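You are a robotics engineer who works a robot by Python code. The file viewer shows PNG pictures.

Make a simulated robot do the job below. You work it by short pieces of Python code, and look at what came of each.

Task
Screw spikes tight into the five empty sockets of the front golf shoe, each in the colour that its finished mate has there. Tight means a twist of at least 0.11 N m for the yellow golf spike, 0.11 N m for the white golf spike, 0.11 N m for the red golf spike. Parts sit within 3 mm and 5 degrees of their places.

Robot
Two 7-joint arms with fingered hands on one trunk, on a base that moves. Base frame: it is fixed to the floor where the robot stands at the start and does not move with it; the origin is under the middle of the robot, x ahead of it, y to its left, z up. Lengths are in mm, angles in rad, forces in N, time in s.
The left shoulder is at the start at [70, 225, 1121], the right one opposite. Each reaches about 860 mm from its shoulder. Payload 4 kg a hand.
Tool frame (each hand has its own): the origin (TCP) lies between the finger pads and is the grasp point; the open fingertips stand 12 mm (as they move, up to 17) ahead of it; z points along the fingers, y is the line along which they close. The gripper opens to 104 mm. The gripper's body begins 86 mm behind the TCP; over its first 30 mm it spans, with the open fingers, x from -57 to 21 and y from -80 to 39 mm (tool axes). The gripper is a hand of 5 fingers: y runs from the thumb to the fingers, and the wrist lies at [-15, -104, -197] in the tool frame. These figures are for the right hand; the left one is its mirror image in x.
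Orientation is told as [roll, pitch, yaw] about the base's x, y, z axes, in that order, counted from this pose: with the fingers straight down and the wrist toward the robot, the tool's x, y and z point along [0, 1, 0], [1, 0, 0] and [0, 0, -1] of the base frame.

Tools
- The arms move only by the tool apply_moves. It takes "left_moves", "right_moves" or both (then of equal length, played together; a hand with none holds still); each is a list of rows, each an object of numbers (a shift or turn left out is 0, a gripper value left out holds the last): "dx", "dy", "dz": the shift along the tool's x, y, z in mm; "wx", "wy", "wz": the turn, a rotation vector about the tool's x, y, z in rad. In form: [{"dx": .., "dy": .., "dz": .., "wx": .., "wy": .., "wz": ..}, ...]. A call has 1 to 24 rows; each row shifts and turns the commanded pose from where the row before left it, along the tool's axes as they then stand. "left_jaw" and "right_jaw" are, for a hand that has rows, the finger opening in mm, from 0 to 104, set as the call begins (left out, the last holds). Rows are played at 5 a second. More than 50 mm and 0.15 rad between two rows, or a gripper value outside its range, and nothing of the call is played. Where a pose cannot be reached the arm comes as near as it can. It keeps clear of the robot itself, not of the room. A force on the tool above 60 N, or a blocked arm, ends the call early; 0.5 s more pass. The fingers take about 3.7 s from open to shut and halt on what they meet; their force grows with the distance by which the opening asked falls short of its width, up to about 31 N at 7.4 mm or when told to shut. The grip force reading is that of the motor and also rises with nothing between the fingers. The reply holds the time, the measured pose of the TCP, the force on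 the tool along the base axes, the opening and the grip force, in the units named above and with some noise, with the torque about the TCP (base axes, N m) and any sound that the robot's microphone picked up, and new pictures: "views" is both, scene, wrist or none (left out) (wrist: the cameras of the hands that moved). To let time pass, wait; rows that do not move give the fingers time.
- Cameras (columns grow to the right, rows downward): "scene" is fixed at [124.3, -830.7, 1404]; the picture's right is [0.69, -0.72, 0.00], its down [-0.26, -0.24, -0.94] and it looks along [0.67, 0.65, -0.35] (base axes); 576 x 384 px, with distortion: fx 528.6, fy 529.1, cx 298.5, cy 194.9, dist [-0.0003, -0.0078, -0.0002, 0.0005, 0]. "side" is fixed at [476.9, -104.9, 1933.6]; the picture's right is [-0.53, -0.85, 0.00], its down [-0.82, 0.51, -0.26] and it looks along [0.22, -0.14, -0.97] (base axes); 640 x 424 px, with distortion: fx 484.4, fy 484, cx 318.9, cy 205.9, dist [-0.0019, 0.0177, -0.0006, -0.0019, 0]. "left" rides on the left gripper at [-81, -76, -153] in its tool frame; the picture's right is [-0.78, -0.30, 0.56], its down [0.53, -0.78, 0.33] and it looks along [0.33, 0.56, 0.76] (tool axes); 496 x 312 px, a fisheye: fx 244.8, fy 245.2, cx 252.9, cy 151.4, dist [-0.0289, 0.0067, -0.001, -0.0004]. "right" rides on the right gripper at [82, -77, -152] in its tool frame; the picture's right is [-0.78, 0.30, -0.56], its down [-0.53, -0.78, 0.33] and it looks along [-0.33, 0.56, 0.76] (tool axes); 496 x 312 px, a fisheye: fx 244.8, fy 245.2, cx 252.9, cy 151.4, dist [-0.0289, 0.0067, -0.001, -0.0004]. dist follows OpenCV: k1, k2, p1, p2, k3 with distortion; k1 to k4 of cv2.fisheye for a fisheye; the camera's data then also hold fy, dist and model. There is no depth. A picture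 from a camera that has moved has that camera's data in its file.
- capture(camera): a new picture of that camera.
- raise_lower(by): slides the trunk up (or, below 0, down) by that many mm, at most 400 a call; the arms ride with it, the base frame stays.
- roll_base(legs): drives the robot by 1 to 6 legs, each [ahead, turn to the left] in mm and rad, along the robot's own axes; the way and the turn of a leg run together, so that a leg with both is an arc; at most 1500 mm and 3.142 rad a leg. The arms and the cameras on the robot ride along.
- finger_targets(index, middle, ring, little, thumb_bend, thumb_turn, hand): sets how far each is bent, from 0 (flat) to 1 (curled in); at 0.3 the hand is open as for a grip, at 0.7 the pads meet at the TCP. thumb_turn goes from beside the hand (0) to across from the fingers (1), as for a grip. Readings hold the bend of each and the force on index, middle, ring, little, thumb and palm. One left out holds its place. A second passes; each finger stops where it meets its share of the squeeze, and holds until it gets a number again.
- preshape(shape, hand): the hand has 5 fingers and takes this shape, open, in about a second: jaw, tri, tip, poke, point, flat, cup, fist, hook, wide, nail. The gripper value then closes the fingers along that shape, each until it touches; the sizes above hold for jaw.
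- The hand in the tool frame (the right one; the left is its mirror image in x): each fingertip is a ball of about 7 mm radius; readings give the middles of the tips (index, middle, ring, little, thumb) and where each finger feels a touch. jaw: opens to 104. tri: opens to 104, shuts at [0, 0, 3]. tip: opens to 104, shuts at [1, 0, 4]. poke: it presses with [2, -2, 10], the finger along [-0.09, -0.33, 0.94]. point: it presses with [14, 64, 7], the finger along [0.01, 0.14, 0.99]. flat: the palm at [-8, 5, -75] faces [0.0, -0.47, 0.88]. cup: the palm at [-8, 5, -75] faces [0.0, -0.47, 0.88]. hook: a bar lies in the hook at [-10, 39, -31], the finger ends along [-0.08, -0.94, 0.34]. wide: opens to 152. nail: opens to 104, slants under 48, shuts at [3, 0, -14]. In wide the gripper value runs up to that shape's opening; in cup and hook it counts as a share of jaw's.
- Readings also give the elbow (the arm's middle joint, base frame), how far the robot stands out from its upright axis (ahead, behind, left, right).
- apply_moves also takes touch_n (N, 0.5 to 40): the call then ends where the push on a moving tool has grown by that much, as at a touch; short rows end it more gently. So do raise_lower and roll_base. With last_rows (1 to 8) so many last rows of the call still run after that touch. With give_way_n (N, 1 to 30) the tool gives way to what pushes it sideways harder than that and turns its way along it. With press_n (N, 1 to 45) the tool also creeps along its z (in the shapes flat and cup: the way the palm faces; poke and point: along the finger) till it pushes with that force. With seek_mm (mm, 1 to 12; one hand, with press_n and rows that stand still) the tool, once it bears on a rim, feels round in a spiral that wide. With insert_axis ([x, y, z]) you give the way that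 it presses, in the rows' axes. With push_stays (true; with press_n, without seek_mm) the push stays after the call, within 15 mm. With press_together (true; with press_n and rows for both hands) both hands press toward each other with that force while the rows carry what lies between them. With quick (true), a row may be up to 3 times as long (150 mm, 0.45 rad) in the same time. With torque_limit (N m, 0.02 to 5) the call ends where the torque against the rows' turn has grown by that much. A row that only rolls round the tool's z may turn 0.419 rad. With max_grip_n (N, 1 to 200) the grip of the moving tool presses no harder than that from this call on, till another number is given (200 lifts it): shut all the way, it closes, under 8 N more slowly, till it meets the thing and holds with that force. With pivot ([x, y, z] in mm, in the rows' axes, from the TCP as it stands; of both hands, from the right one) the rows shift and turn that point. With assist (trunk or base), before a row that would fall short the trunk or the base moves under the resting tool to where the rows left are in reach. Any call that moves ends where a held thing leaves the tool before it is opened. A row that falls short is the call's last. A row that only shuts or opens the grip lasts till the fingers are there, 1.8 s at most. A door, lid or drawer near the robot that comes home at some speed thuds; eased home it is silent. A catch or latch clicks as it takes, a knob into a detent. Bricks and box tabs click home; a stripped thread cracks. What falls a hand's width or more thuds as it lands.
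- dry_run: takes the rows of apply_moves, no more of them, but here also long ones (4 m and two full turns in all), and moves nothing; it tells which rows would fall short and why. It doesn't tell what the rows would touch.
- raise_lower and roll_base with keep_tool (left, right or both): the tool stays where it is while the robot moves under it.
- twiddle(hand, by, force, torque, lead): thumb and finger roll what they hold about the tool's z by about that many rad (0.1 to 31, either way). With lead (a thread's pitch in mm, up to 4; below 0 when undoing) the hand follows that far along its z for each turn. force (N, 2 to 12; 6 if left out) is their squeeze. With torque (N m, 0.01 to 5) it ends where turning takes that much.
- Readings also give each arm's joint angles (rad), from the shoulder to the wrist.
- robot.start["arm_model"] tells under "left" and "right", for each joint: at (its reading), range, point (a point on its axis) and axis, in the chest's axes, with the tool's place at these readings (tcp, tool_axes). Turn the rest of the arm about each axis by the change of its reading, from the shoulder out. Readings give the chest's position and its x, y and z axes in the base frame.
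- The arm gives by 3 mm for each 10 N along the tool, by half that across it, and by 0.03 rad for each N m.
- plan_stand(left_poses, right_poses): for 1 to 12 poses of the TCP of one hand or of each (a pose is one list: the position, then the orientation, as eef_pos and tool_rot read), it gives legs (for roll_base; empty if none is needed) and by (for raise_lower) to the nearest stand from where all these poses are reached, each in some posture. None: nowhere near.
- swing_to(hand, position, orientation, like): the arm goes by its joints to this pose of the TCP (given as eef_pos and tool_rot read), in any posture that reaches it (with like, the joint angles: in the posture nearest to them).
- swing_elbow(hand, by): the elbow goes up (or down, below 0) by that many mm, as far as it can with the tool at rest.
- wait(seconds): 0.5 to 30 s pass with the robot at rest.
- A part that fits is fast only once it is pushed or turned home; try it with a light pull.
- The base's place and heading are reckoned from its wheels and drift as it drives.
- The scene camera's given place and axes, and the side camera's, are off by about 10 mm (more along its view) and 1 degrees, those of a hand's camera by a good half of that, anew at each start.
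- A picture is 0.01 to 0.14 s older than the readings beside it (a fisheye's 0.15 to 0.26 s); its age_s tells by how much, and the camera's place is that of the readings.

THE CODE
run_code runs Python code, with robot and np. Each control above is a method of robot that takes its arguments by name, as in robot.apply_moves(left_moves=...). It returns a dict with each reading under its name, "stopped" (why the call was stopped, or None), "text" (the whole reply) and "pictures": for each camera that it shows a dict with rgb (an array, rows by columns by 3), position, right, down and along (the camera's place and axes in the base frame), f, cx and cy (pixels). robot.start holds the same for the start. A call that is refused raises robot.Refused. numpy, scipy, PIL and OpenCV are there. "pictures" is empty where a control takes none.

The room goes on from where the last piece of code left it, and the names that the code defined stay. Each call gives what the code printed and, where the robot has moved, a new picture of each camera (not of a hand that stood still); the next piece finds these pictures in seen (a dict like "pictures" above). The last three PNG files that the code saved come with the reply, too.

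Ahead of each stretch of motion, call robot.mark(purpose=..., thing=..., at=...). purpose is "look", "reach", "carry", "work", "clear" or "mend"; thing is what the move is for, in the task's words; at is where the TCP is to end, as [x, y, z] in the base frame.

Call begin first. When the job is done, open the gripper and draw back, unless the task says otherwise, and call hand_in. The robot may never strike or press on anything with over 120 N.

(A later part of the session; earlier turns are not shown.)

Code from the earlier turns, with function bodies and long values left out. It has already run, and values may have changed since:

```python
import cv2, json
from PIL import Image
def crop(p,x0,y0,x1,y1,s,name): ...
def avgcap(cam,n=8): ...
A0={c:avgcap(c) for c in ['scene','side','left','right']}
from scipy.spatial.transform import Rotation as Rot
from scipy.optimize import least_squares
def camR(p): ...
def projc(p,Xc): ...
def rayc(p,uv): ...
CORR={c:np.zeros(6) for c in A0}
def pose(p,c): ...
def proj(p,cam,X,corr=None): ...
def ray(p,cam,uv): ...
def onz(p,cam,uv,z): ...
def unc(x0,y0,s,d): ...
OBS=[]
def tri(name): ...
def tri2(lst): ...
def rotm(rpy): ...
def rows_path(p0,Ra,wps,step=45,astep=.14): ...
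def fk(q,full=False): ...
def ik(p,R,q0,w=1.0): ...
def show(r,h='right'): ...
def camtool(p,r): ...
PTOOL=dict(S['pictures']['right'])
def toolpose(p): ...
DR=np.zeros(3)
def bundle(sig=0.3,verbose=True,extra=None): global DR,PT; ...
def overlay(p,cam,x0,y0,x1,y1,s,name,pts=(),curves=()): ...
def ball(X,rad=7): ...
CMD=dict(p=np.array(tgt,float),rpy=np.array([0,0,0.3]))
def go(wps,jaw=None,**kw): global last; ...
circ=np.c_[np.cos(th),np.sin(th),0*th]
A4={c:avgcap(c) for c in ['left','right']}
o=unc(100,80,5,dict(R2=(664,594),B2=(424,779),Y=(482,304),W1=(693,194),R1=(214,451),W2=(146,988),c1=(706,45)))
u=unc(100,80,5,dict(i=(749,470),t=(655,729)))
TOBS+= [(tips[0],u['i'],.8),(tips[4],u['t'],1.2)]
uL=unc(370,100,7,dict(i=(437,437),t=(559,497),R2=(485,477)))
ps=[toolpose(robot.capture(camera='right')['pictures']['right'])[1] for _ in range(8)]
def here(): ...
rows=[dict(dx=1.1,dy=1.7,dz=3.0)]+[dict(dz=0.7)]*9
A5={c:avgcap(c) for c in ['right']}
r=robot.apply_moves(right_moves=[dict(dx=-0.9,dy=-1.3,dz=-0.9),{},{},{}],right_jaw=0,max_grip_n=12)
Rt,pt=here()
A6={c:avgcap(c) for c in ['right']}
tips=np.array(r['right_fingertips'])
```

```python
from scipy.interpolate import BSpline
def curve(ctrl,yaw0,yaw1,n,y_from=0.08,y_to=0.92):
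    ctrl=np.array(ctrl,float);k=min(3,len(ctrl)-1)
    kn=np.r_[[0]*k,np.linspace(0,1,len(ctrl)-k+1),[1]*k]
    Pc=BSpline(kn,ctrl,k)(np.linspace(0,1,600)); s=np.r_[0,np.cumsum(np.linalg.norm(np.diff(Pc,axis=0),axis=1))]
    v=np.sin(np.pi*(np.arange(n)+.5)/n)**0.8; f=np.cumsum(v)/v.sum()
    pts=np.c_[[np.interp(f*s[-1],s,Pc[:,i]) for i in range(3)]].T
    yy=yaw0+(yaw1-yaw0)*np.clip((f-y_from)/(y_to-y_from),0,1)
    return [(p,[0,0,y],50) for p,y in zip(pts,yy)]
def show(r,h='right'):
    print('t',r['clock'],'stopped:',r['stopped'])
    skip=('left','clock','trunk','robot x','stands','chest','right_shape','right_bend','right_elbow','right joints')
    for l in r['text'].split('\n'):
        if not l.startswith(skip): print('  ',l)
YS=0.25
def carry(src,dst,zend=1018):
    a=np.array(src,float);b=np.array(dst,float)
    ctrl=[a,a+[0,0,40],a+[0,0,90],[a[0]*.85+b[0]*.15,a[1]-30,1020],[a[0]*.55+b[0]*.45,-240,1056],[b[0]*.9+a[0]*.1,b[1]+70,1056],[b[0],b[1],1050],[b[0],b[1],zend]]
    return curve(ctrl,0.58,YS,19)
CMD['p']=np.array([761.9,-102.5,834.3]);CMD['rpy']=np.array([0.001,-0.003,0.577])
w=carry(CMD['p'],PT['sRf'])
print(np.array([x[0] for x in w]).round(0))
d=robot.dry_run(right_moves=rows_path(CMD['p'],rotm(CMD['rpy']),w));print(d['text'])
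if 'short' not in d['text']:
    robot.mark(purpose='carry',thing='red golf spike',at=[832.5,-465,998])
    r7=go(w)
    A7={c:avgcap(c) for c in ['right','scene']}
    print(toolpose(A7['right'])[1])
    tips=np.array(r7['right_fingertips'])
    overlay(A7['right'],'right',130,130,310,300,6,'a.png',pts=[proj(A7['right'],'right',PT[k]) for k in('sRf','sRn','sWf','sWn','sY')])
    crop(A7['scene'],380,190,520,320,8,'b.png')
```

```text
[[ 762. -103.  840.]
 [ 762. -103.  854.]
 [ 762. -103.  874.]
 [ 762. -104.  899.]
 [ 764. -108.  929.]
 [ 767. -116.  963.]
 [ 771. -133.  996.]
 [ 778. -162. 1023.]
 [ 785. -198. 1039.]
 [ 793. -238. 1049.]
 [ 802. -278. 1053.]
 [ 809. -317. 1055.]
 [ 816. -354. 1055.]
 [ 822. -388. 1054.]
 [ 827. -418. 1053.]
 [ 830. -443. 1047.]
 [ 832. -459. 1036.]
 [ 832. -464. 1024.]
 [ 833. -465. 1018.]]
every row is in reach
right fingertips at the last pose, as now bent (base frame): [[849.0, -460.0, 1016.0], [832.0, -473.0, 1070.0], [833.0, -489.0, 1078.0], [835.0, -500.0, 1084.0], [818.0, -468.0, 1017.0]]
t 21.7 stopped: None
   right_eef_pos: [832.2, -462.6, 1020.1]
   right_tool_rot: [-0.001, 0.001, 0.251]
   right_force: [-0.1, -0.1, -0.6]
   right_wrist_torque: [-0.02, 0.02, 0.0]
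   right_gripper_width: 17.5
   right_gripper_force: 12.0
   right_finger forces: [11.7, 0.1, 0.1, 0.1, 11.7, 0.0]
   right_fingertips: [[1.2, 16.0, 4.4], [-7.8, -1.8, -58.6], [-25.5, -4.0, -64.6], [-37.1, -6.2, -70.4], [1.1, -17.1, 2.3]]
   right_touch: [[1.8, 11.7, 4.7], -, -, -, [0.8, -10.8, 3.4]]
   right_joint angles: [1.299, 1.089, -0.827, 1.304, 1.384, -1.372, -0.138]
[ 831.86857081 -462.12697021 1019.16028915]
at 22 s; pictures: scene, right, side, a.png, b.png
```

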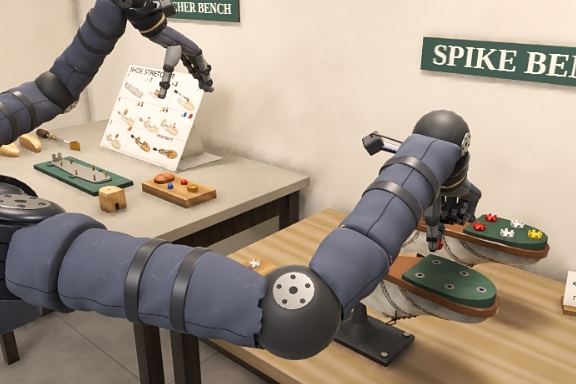

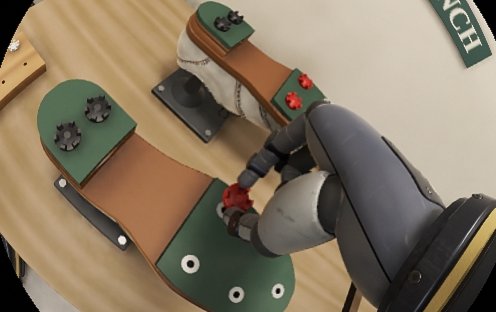

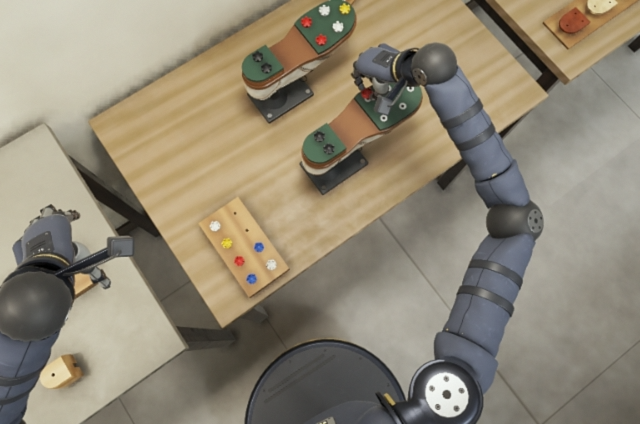

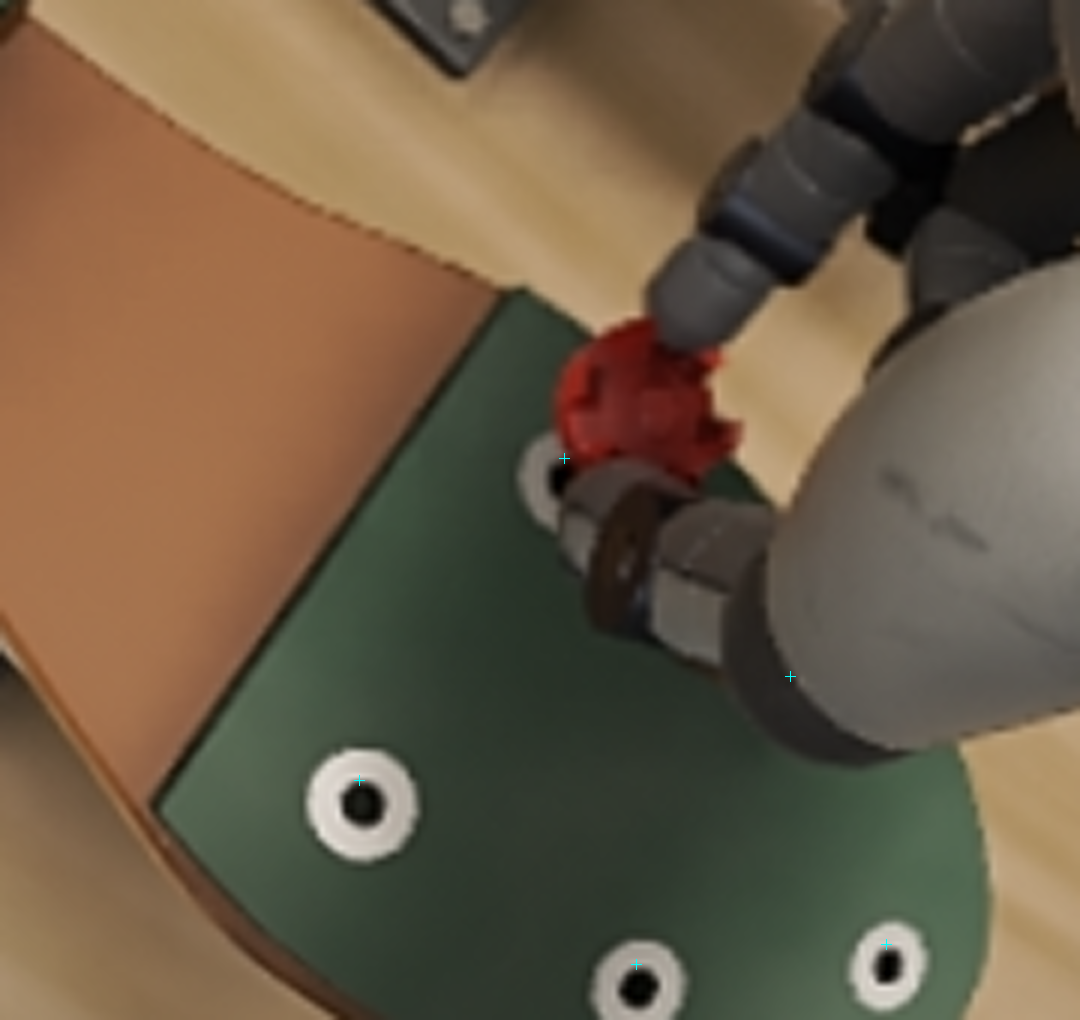

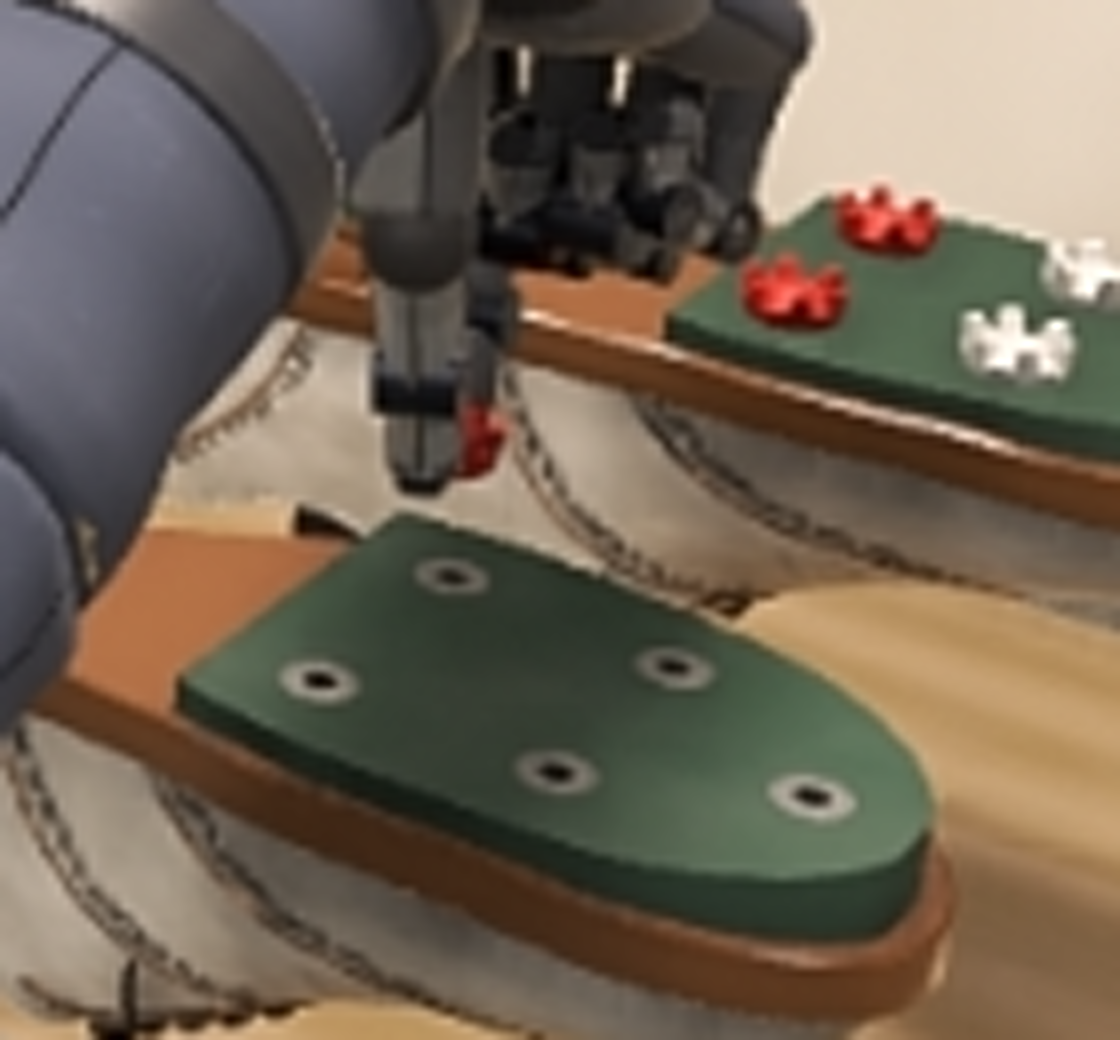

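```python
print(toolpose(seen['right'])[1])
A8={c:avgcap(c) for c in ['right']}
print(toolpose(A8['right'])[1])
def multi(ps,x0,y0,x1,y1,s,name,gain=1):
    Image.fromarray(np.hstack([np.clip(gain*cv2.resize(p['rgbf'][y0:y1,x0:x1],None,fx=s,fy=s,interpolation=cv2.INTER_CUBIC),0,255).astype(np.uint8) for p in ps])).save(name)
multi([A6['right'],A7['right'],A8['right']],212,165,262,230,10,'a.png',1.6)
overlay(A8['right'],'right',20,0,330,312,4,'b.png',pts=[proj(A8['right'],'right',PT[k]) for k in PT])
```

```text
[ 831.86857081 -462.12697021 1019.16028915]
[ 831.86857081 -462.12697021 1019.16028915]
at 22 s; pictures: a.png, b.png
```

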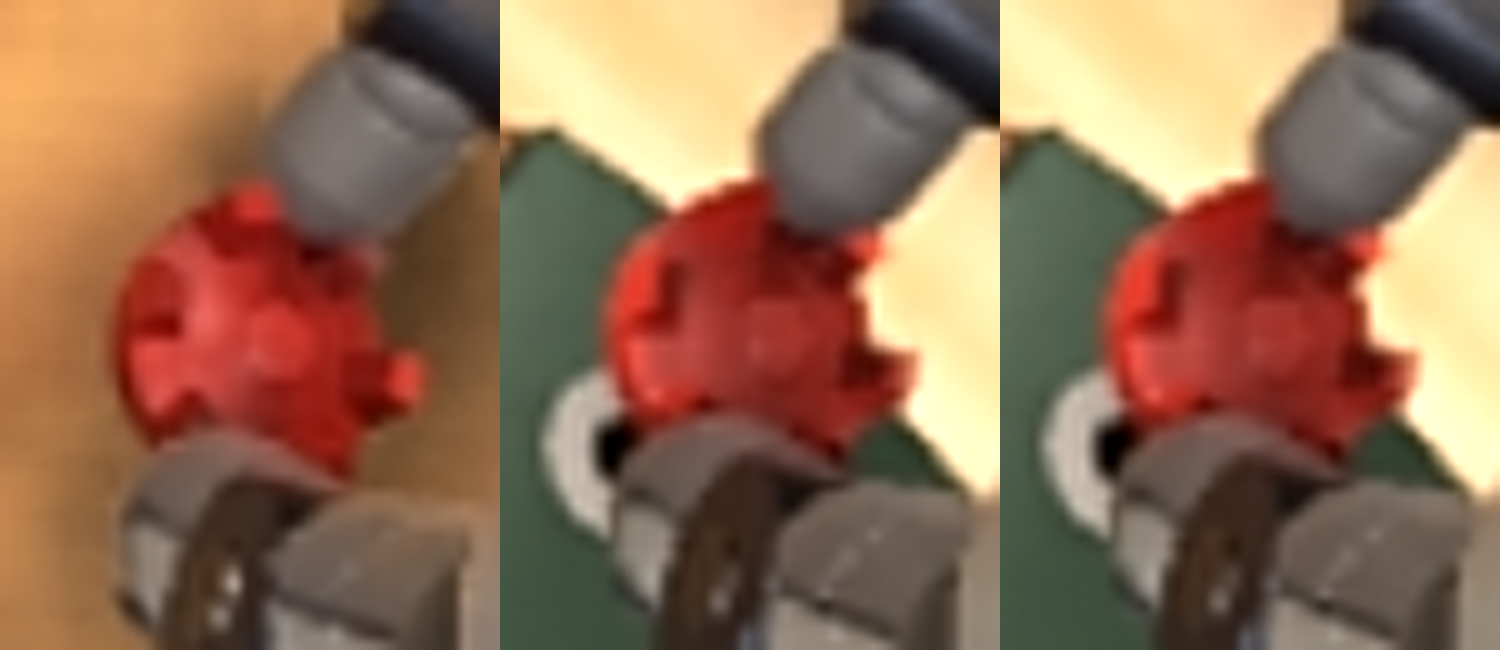

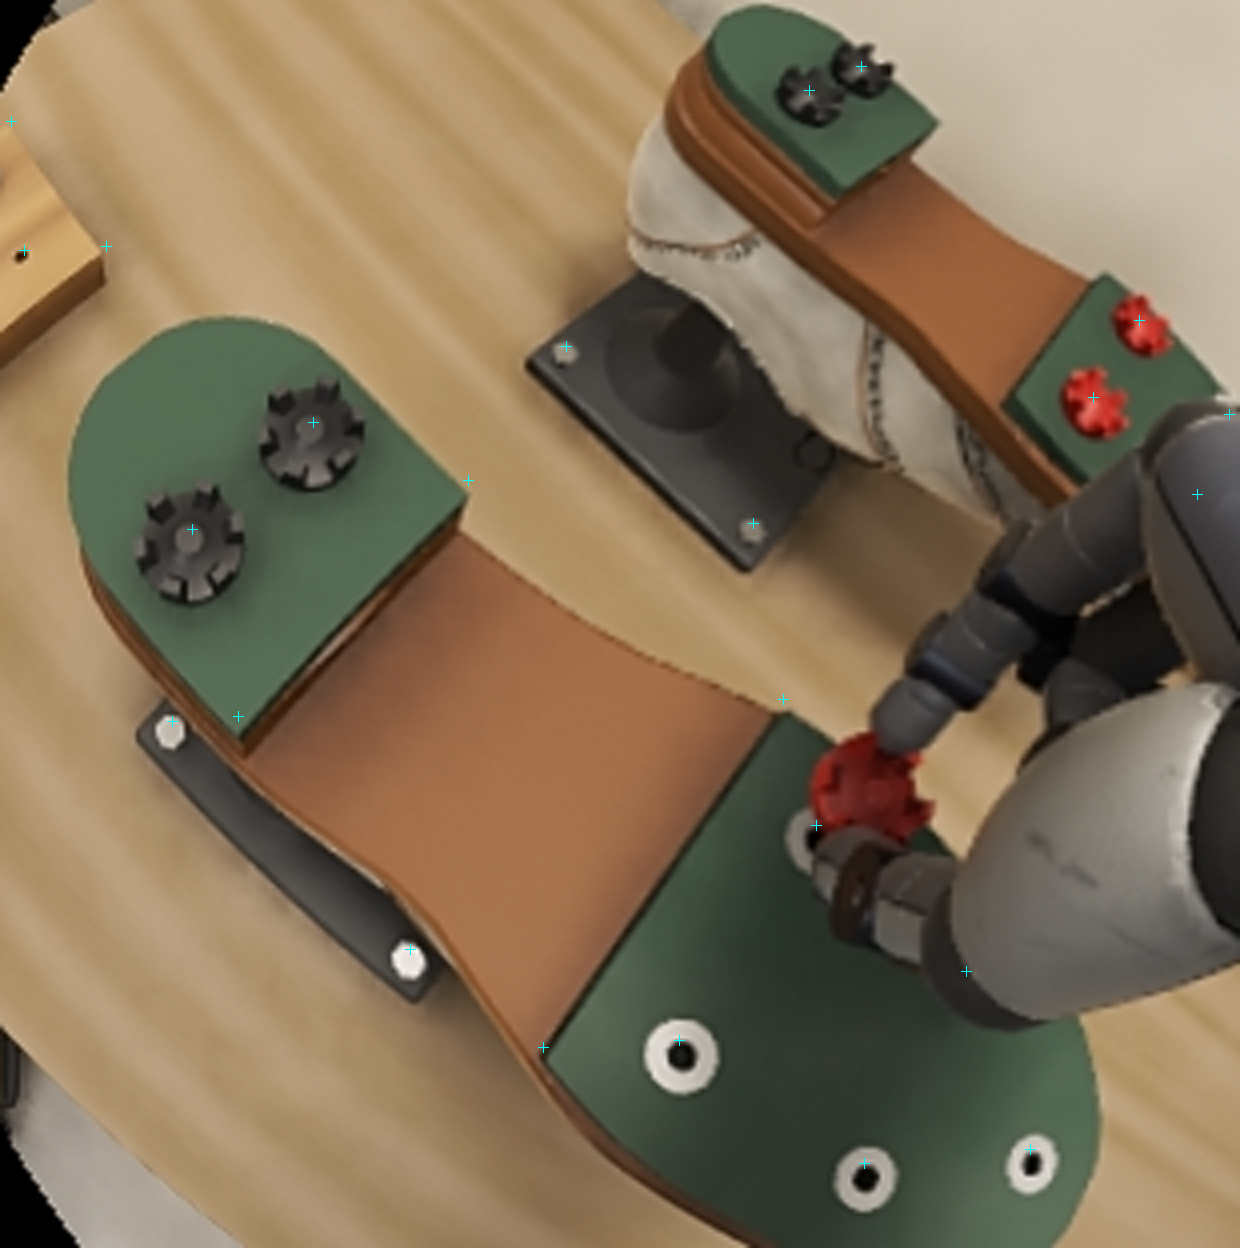

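```python
def ringc(p,uv,rad=13):
    im=p['rgbf'][:,:,0]; x,y=uv
    for _ in range(3):
        x0,y0=int(round(x))-rad,int(round(y))-rad
        c=cv2.resize(im[y0:y0+2*rad+1,x0:x0+2*rad+1],None,fx=8,fy=8,interpolation=cv2.INTER_CUBIC)
        t=(np.percentile(c,92)+np.percentile(c,35))/2
        cs,_=cv2.findContours((c>t).astype(np.uint8),cv2.RETR_EXTERNAL,cv2.CHAIN_APPROX_NONE)
        e=cv2.fitEllipse(max(cs,key=cv2.contourArea)); x=x0+(e[0][0]+.5)/8-.5;y=y0+(e[0][1]+.5)/8-.5
    return np.array([x,y]),np.array(e[1])/8
o=unc(20,0,4,dict(hf=(311,435),hn=(191,543),mhf=(862,70),mhn=(810,96),mRf=(1141,325),mRn=(1094,403),mb1=(565,353),mb2=(753,530),b1=(170,731),b2=(408,960),H=(20,256),sRn=(681,1056),sWn=(866,1178),sY=(1032,1164)))
for k in ('sRn','sWn','sY'):
    c,e=ringc(A8['right'],o[k]);print(k,o[k],c,e);o[k]=c
o['sRf']=unc(212,165,10,{0:(121,450)})[0]
OBS.append(('right',A8['right'],o)); o8=o
o5=unc(100,80,5,dict(R2=(695,613),B2=(447,809),Y=(504,311),W1=(721,197),R1=(225,466),W2=(159,1029),H=(867,464)))
OBS.append(('right',A5['right'],o5))
import inspect
VS=np.array([1,1,1,.0015,.0015,.0015])
def bundle(sig=0.3,verbose=True,extra=None):
    global PT,DR,VV
    names=sorted({k for _,_,o in OBS for k in o}); names=[n for n in names if tri(n) is not None]
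    cams=list(CORR); nv=len(OBS); k0=27+6*nv
    x0=np.r_[np.concatenate([CORR[c] for c in cams]),DR,np.zeros(6*nv),np.concatenate([PT.get(n,tri(n)) for n in names])]
    def f(x):
        C={c:x[6*i:6*i+6] for i,c in enumerate(cams)}; X=dict(zip(names,x[k0:].reshape(-1,3))); dr=x[24:27]; V=x[27:k0].reshape(-1,6)
        r=[]
        for j,(cam,p,o) in enumerate(OBS):
            ks=[k for k in o if k in X]; XX=np.array([X[k] for k in ks]); hand=cam in('left','right')
            if hand and p.get('pre'): XX=Rot.from_rotvec([0,0,dr[2]]).apply(XX)+[dr[0],dr[1],0]
            sg=np.array([sig*(2.5 if k[:2] in('fc','hc') or k[0]=='c' else .6 if k[0] in 'sH' else 1) for k in ks])[:,None]
            r.append(((proj(p,cam,XX,C[cam]+(V[j] if hand else 0))-np.array([o[k] for k in ks]))/sg).ravel())
        for X_t,uv,s in TOBS: r.append((proj(PTOOL,'right',X_t,C['right'])[0]-uv)/s)
        r.append(dr/[3,2,.004]); r.append((V/VS).ravel())
        for c in cams:
            s=1 if c in('scene','side') else .65
            r.append(C[c]/(s*np.array([7,7,12,.01,.01,.01])))
        for g in (['W1','Y','R1','B1','R2','B2','W2'],['H','c1','c2','c3','c4'],['b1','b2','b3','mb1','mb2'],['sRf','sRn','sWf','sWn','sY']):
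            z=np.array([X[k][2] for k in g if k in X]); r.append((z-z.mean())/.15)
        return np.concatenate(r)
    s=least_squares(f,x0,loss='soft_l1',f_scale=2,x_scale='jac',max_nfev=20)
    for i,c in enumerate(cams): CORR[c]=s.x[6*i:6*i+6]
    DR=s.x[24:27];PT=dict(zip(names,s.x[k0:].reshape(-1,3)));VV=s.x[27:k0].reshape(-1,6)
    sd=np.sqrt(np.diag(np.linalg.inv(s.jac.T@s.jac)))
    if verbose:
        print('rms',np.sqrt(np.mean(s.fun**2)),'drift',DR.round(4))
        for i,c in enumerate(cams): print(c,CORR[c].round(4),sd[6*i:6*i+6].round(4))
        for i,n in enumerate(names):
            if n[0] in 'sRWYHB': print(n,PT[n].round(1),sd[k0+3*i:k0+3+3*i].round(1))
        print(VV.round(4))
bundle()
def pnp(p,o):
    ks=[k for k in o if k in PT];X=np.array([PT[k] for k in ks]);U=np.array([o[k] for k in ks])
    f=lambda v:np.r_[((proj(p,'right',X,CORR['right']+v)-U)/.25).ravel(),v/[2,2,2,.002,.002,.002]]
    s=least_squares(f,np.zeros(6),x_scale=[1,1,1,.003,.003,.003],loss='soft_l1',f_scale=2)
    R,t=pose(p,CORR['right']+s.x); Rc,tc=pose(PTOOL,CORR['right'])
    Rt=R@Rc.T; return Rt,t-Rt@tc,np.sqrt(np.mean(s.fun[:-6]**2))*.25
Rt,pt,e=pnp(A8['right'],o8);print('tool',pt,e,'socket in tool',Rt.T@(PT['sRf']-pt))
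Rt5,pt5,e=pnp(A5['right'],o5);print('tool at touch',pt5,e,'R2 in tool',Rt5.T@(PT['R2']-pt5))
def ontool(uv,z):
    R,t=pose(PTOOL,CORR['right']);d=rayc(PTOOL,uv)@R.T; return (t+d*((z-t[2])/d[:,2])[:,None])
d5=unc(100,80,5,dict(R2=(706,611),B2=(453,809),Y=(507,305),R1=(227,462),W2=(160,1031)))
for dz in (1,2,3): print(dz,[(ontool(d5[k],(Rt5.T@(PT[k]-pt5))[2]-dz)[0]-Rt5.T@(PT[k]-pt5))[:2].round(2) for k in d5])
for uv in ((282,345),(278,338)):
    print([ontool(unc(212,165,10,{0:uv})[0],z)[0].round(2) for z in (2.5,3.5,4.5)])
```

```text
sRn [189.875 263.625] [189.69741821 263.5259285 ] [17.75174522 18.40377426]
sWn [236.125 294.125] [236.03357029 294.28392315] [14.64115715 16.18243027]
sY [277.625 290.625] [277.54150009 290.6105299 ] [11.85707474 14.80130959]
rms 0.4570432413887983 drift [-3.0792  0.2223 -0.0001]
scene [-3.7155  6.9037  3.6078 -0.0108  0.0056 -0.0095] [2.5781 2.6346 2.1454 0.0022 0.0025 0.0023]
side [ 2.8142  1.4528 12.8378 -0.0005  0.0111  0.0003] [3.2011 2.9294 2.0972 0.0028 0.003  0.0025]
left [ 0.4731  5.3104 -2.6887 -0.0055 -0.0056  0.0097] [2.1844 2.3309 2.4378 0.0035 0.0042 0.0035]
right [ 8.9702 -0.0743  5.7881 -0.0051  0.0034  0.0035] [0.4726 0.6025 1.5105 0.0022 0.0018 0.0023]
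B1 [657.5 -56.7 828.7] [1.1 0.8 1.6]
B2 [ 710.8 -106.8  828.7] [1.1 0.7 1.6]
H [ 810.1 -100.   824.4] [1.2 0.7 1.6]
R1 [707.3 -53.3 828.7] [1.1 0.7 1.6]
R2 [ 760.4 -103.4  828.7] [1.1 0.7 1.6]
W1 [807.  -46.3 828.7] [1.2 0.7 1.6]
W2 [ 661.2 -110.5  828.8] [1.  0.7 1.6]
Y [757.2 -49.8 828.7] [1.2 0.7 1.6]
sRf [ 831.1 -465.6  984.4] [1.3 1.  1.6]
sRn [ 775.4 -469.1  984.4] [1.2 1.  1.6]
sWf [ 829.  -515.9  984.4] [1.3 1.1 1.6]
sWn [ 777.2 -519.2  984.4] [1.3 1.1 1.6]
sY [ 802.6 -557.2  984.4] [1.4 1.2 1.7]
[[ 0.     -0.     -0.      0.     -0.      0.    ]
 [-0.     -0.      0.      0.     -0.      0.    ]
 [ 0.618   0.2846  0.2086 -0.0007  0.0007 -0.0003]
 [-0.3229  0.2946  0.6946 -0.0004 -0.0013  0.0004]
 [-0.2355 -0.0667 -1.0238 -0.0003 -0.0008  0.0009]
 [ 0.3467 -0.07   -0.747   0.0002  0.0009  0.    ]
 [ 0.7798 -0.3179  0.0207 -0.0004  0.0002  0.0003]
 [-0.3602  1.3644 -0.3804  0.     -0.0006 -0.0014]
 [ 0.2523  0.1155 -0.1324 -0.0004  0.0006  0.0007]
 [-0.3258 -1.1817  0.8652  0.0012  0.0002  0.0005]
 [-0.1751 -0.2303  0.4557  0.0004  0.     -0.0004]]
tool [ 833.12537776 -461.08136807 1018.74534271] 0.1087660838380858 socket in tool [-3.85292277 -3.09540275 34.35885066]
tool at touch [ 761.98039856 -101.17138675  833.92711135] 0.0619114496888637 R2 in tool [-0.96112333 -2.57297561  5.24198898]
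1 [array([-1.24,  0.74]), array([-0.42,  0.21]), array([0.25, 0.55]), array([0.08, 0.35]), array([-0.07, -0.06])]
2 [array([-0.76,  0.3 ]), array([-0.1 ,  0.06]), array([ 0.42, -0.05]), array([0.1 , 0.02]), array([0.1 , 0.07])]
3 [array([-0.28, -0.13]), array([ 0.22, -0.1 ]), array([ 0.59, -0.66]), array([ 0.11, -0.3 ]), array([0.26, 0.19])]
[array([ 0.22, -1.05,  2.5 ]), array([-0.25, -0.61,  3.5 ]), array([-0.72, -0.16,  4.5 ])]
[array([ 0.73, -0.72,  2.5 ]), array([ 0.26, -0.27,  3.5 ]), array([-0.2 ,  0.18,  4.5 ])]
at 22 s; pictures: none, as the robot has not moved
```

```python
r=go([([831.8,-466.2,1011],[0,0,YS],3.5),([831.8,-466.2,1005],[0,0,YS],1.5)],touch_n=2)
def sockobs(p,names,Rp=None):
    o={}
    for k in names:
        uv=proj(p,'right',PT[k])[0]
        if 14<uv[0]<480 and 14<uv[1]<297:
            try:
                c,e=ringc(p,uv)
            except Exception as ex: continue
            ex=proj(p,'right',PT[k]+7*circ).astype(np.float32); e0=np.array(cv2.fitEllipse(ex)[1])
            if np.abs(e-e0).max()<1.6 and np.linalg.norm(c-uv)<7: o[k]=c
    return o
def patch_match(p,ref,refpose,X,half=14,search=8):
    # find a level patch of a reference picture in picture p
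    g=np.arange(-half,half+.01,.25);gx,gy=np.meshgrid(g,g)
    def rect(q,pz,gx,gy):
        W=X+np.c_[gx.ravel(),gy.ravel(),0*gx.ravel()]
        uv=proj(PTOOL,'right',(W-pz[1])@pz[0]).reshape(gx.shape+(2,)).astype(np.float32)
        return cv2.remap(q['rgbf'],uv[...,0],uv[...,1],cv2.INTER_CUBIC),uv
    T,_=rect(ref,refpose,gx,gy)
    g2=np.arange(-half-search,half+search+.01,.25);pz=toolpose(p)
    I,uv=rect(p,pz,*np.meshgrid(g2,g2))
    m=cv2.matchTemplate(I,T,cv2.TM_CCOEFF_NORMED);_,mx,_,l=cv2.minMaxLoc(m)
    d=np.array(l)*.25-search
    return proj(PTOOL,'right',(X+[d[0],d[1],0]-pz[1])@pz[0])[0],mx
REFS=(A8['right'],(Rt,pt))
def locate_shoe(p,empty):
    o=sockobs(p,empty)
    for k in ('hf','hn','hcf','hcn','fcn','mRn','mhn'):
        uv0=proj(p,'right',PT[k])[0]
        if 15<uv0[0]<480 and 12<uv0[1]<298:
            uv,mx=patch_match(p,*REFS,PT[k])
            if mx>.8:o[k]=uv
    R_,p_,e=pnp(p,o);print('used',list(o),'err',round(e,2),'tool',p_.round(2),'read',toolpose(p)[1].round(2),'cmd',CMD['p'].round(2));return R_,p_
B={c:avgcap(c) for c in ['right','scene']}
R_,p_=locate_shoe(B['right'],['sRn','sWn','sY']);print('socket in tool',R_.T@(PT['sRf']-p_))
multi([A8['right'],B['right']],212,165,262,230,10,'a.png',1.6)
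crop(B['scene'],400,220,480,290,12,'b.png')
```

```text
t 23.4 stopped: None
   right_eef_pos: [831.0, -464.6, 1007.0]
   right_tool_rot: [-0.001, 0.001, 0.249]
   right_force: [1.4, 0.9, 0.3]
   right_wrist_torque: [-0.01, 0.0, -0.02]
   right_gripper_width: 17.5
   right_gripper_force: 12.0
   right_finger forces: [11.5, 0.0, 0.1, 0.0, 11.5, 0.0]
   right_fingertips: [[1.2, 16.0, 4.4], [-7.8, -1.8, -58.6], [-25.5, -4.0, -64.6], [-37.1, -6.2, -70.4], [1.9, -16.0, 2.6]]
   right_touch: [[0.7, 12.0, 3.8], -, -, -, [0.6, -10.8, 3.0]]
   right_joint angles: [1.267, 1.101, -0.826, 1.309, 1.391, -1.344, -0.147]
used ['sRn', 'sWn', 'sY', 'hf', 'hn', 'hcf', 'fcn', 'mRn', 'mhn'] err 0.15 tool [ 831.69 -464.5  1007.76] read [ 831.37 -466.34 1005.77] cmd [ 831.8 -466.2 1005. ]
socket in tool [-0.8996756  -0.84471297 23.36677685]
at 23 s; pictures: scene, right, side, a.png, b.png
```

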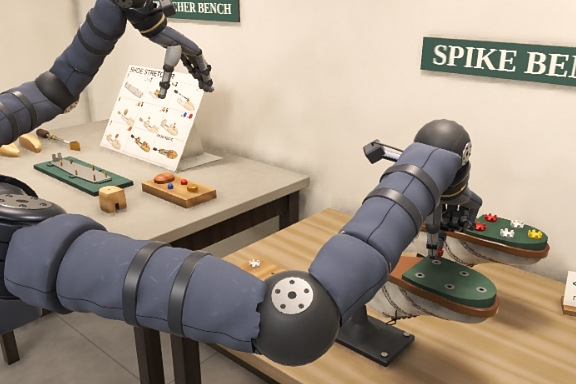

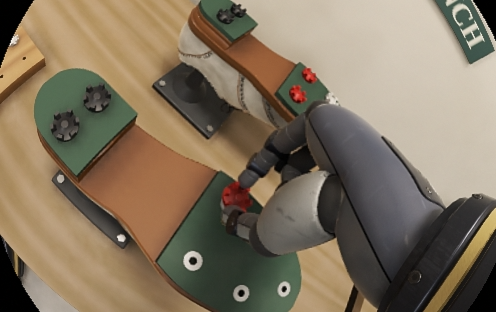

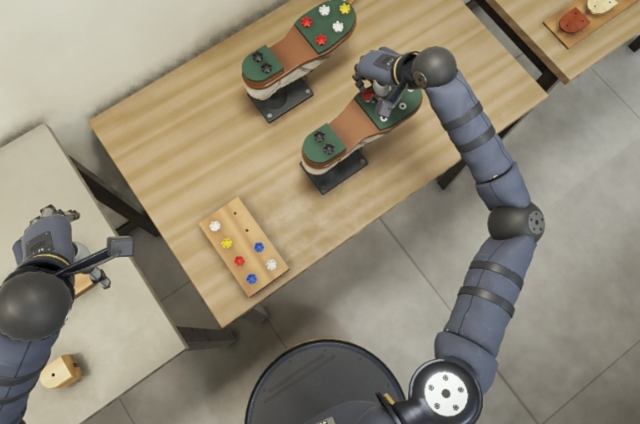

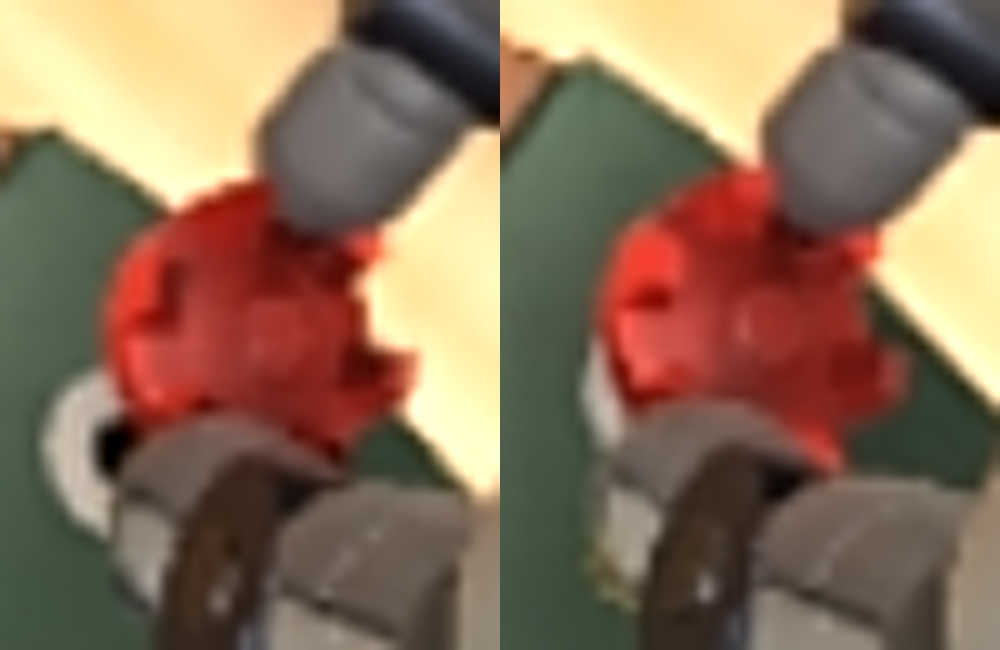

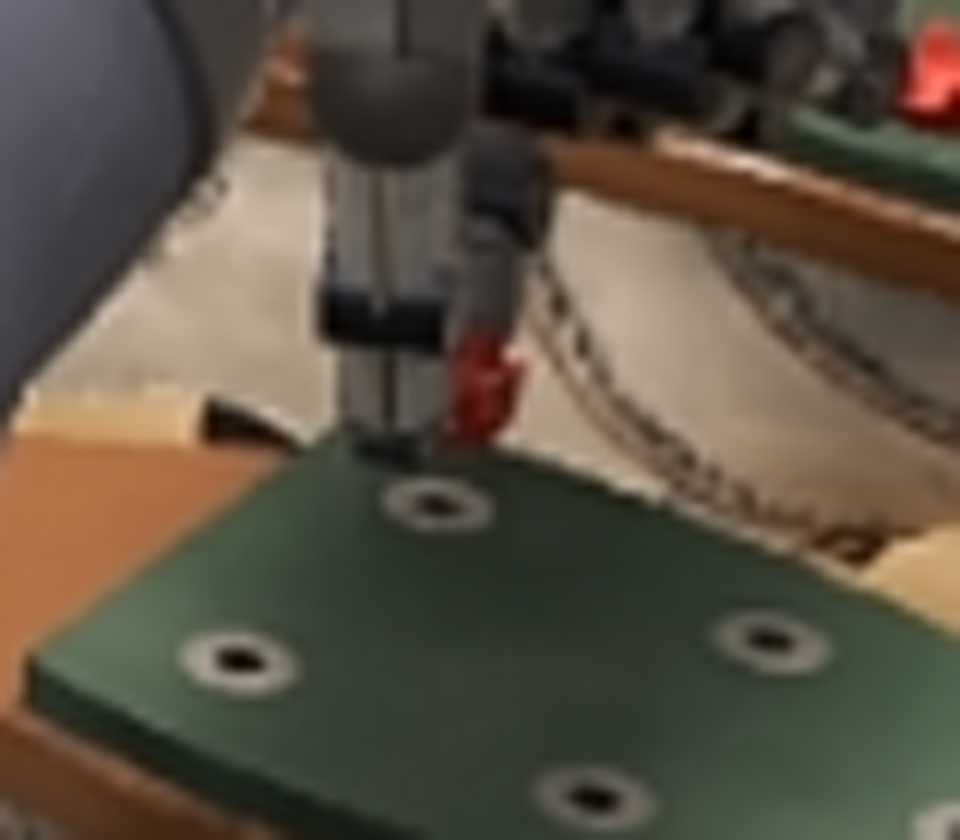

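```python
def go(wps,jaw=None,still=0,**kw):
    global last
    rows=rows_path(CMD['p'],rotm(CMD['rpy']),wps)+[{}]*still
    a=dict(right_moves=rows,**kw)
    if jaw is not None: a['right_jaw']=jaw
    last=robot.apply_moves(**a)
    CMD['p']=np.array(wps[-1][0],float);CMD['rpy']=np.array(wps[-1][1],float)
    if last['stopped']: CMD['p'][2]=last['right_eef_pos'][2]
    show(last); return last
r=go([([831.8,-467.5,1003.5],[0,0,YS],3),([831.8,-467.5,994],[0,0,YS],0.8)],touch_n=2)
def look_shoe(k,empty,prev=None):
    global B
    old=B['right'];B={c:avgcap(c) for c in ['right','scene']}
    R_,p_=locate_shoe(B['right'],empty);print('socket in tool',(R_.T@(PT[k]-p_)).round(2))
    multi([old,B['right']],205,160,270,235,10,'a.png',1.5)
    u,v=proj(A0['scene'],'scene',PT[k])[0].round().astype(int)
    crop(B['scene'],u-40,v-45,u+40,v+25,12,'b.png')
    return R_,p_
look_shoe('sRf',['sRn','sWn','sY']);
```

```text
t 26.2 stopped: stopped in row 11 (right hand): the force on the tool changed by as much as was asked; the commanded pose now lies on the row's line, as far along as the tool got
   right_eef_pos: [832.5, -467.2, 998.8]
   right_tool_rot: [-0.001, 0.001, 0.249]
   right_force: [0.1, -0.7, 1.2]
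   right_wrist_torque: [0.02, -0.04, -0.04]
   right_gripper_width: 18.2
   right_gripper_force: 11.9
   right_finger forces: [11.5, 0.0, 0.0, 0.0, 12.1, 0.0]
   right_fingertips: [[1.2, 16.0, 4.4], [-7.8, -1.8, -58.6], [-25.5, -4.0, -64.6], [-37.1, -6.2, -70.4], [0.0, -16.1, 2.8]]
   right_touch: [[0.4, 12.1, 4.2], -, -, -, [-0.4, -11.5, 3.1]]
   right_joint angles: [1.25, 1.101, -0.826, 1.307, 1.391, -1.328, -0.152]
   stopped in row 11 (right hand): the force on the tool changed by as much as was asked; the commanded pose now lies on the row's line, as far along as the tool got
used ['sRn', 'sWn', 'sY', 'hf', 'hn', 'hcf', 'fcn', 'mRn'] err 0.19 tool [ 832.91 -465.49  998.77] read [ 833.16 -466.57  998.81] cmd [ 831.8 -467.5  998.8]
socket in tool [ 0.32 -1.77 14.38]
at 26 s; pictures: scene, right, side, a.png, b.png
```

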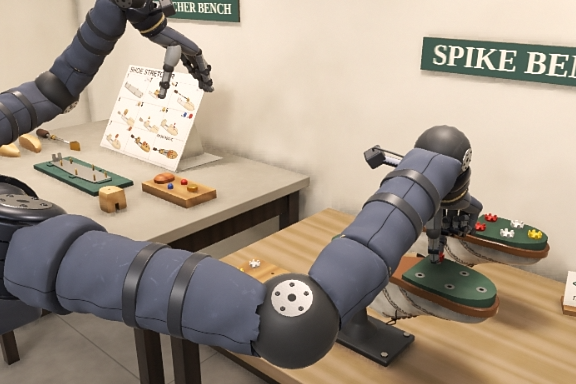

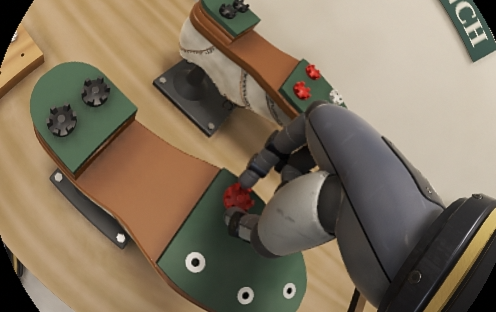

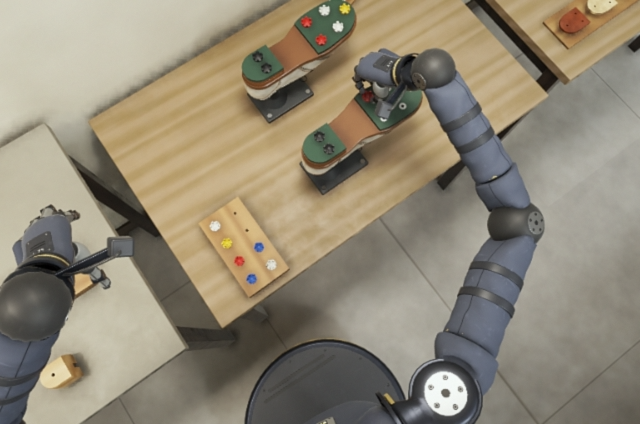

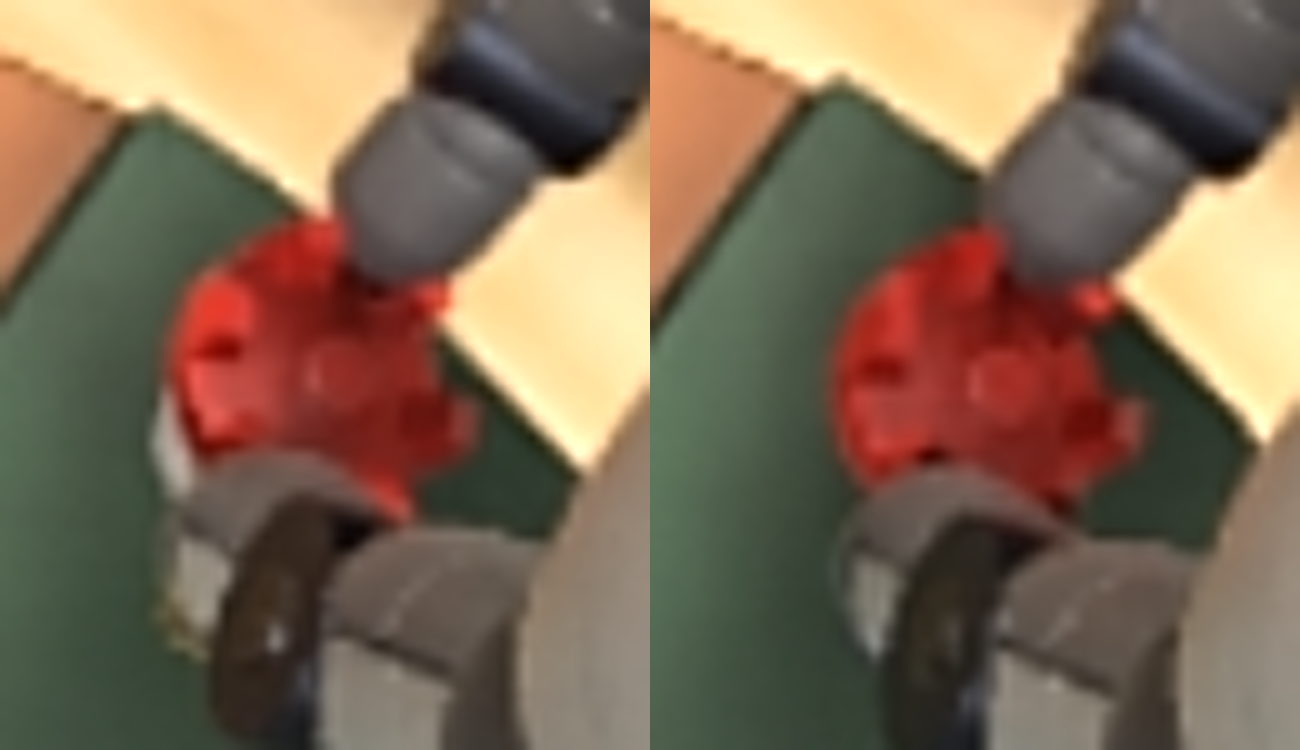

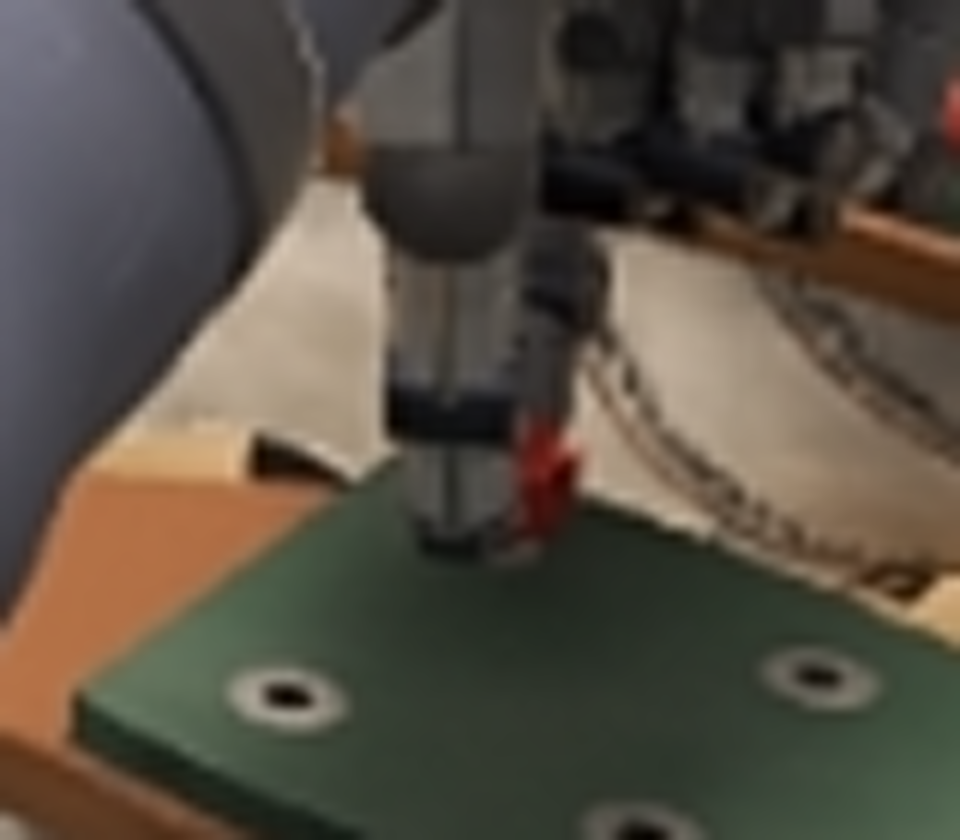

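```python
p=B['right']
o=sockobs(p,['sRn','sWn','sY'])
R_,p_,e=pnp(p,o);print(p_,e,R_.T@(PT['sRf']-p_))
for k in ('hf','hn','hcf','hcn','fcn','mRn','mb2','b2','mb1'):
    uv,mx=patch_match(p,*REFS,PT[k],half=10);print(k,round(mx,2),(uv-proj(PTOOL,'right',(PT[k]-p_)@R_)[0]).round(2))
print(ontool(unc(205,160,10,{0:(355,383)})[0],3.0))
def tproj(X): return proj(PTOOL,'right',X)
s_t=R_.T@(PT['sRf']-p_)
overlay(dict(rgb=np.clip(p['rgbf']*1.6,0,255).astype(np.uint8)),'right',205,160,270,235,14,'a.png',pts=[tproj([s_t[0],s_t[1],3.0])],curves=[tproj(np.array([s_t[0],s_t[1],9.4])+11*circ)])
s6=np.array([0,-0.85,0])
overlay(dict(rgb=np.clip(A6['right']['rgbf']*1.6,0,255).astype(np.uint8)),'right',205,160,270,235,14,'b.png',pts=[tproj([s6[0],s6[1],3.0])],curves=[tproj(np.array([s6[0],s6[1],9.4])+11*circ)])
```

```text
[ 832.91689288 -465.47573012  998.84112013] 0.05101909117445934 [ 0.30083155 -1.77540128 14.45138234]
hf 0.97 [-0.06 -0.45]
hn 0.97 [-0.04 -0.49]
hcf 0.98 [0.05 0.55]
hcn 0.64 [2.34 2.96]
fcn 0.96 [-0.05 -0.05]
mRn 0.96 [0.05 0.02]
mb2 0.97 [0.02 0.02]
b2 0.97 [-0.27  0.25]
mb1 0.98 [-0.11  0.1 ]
[[0.0938199  0.15658341 3.        ]]
at 26 s; pictures: a.png, b.png
```

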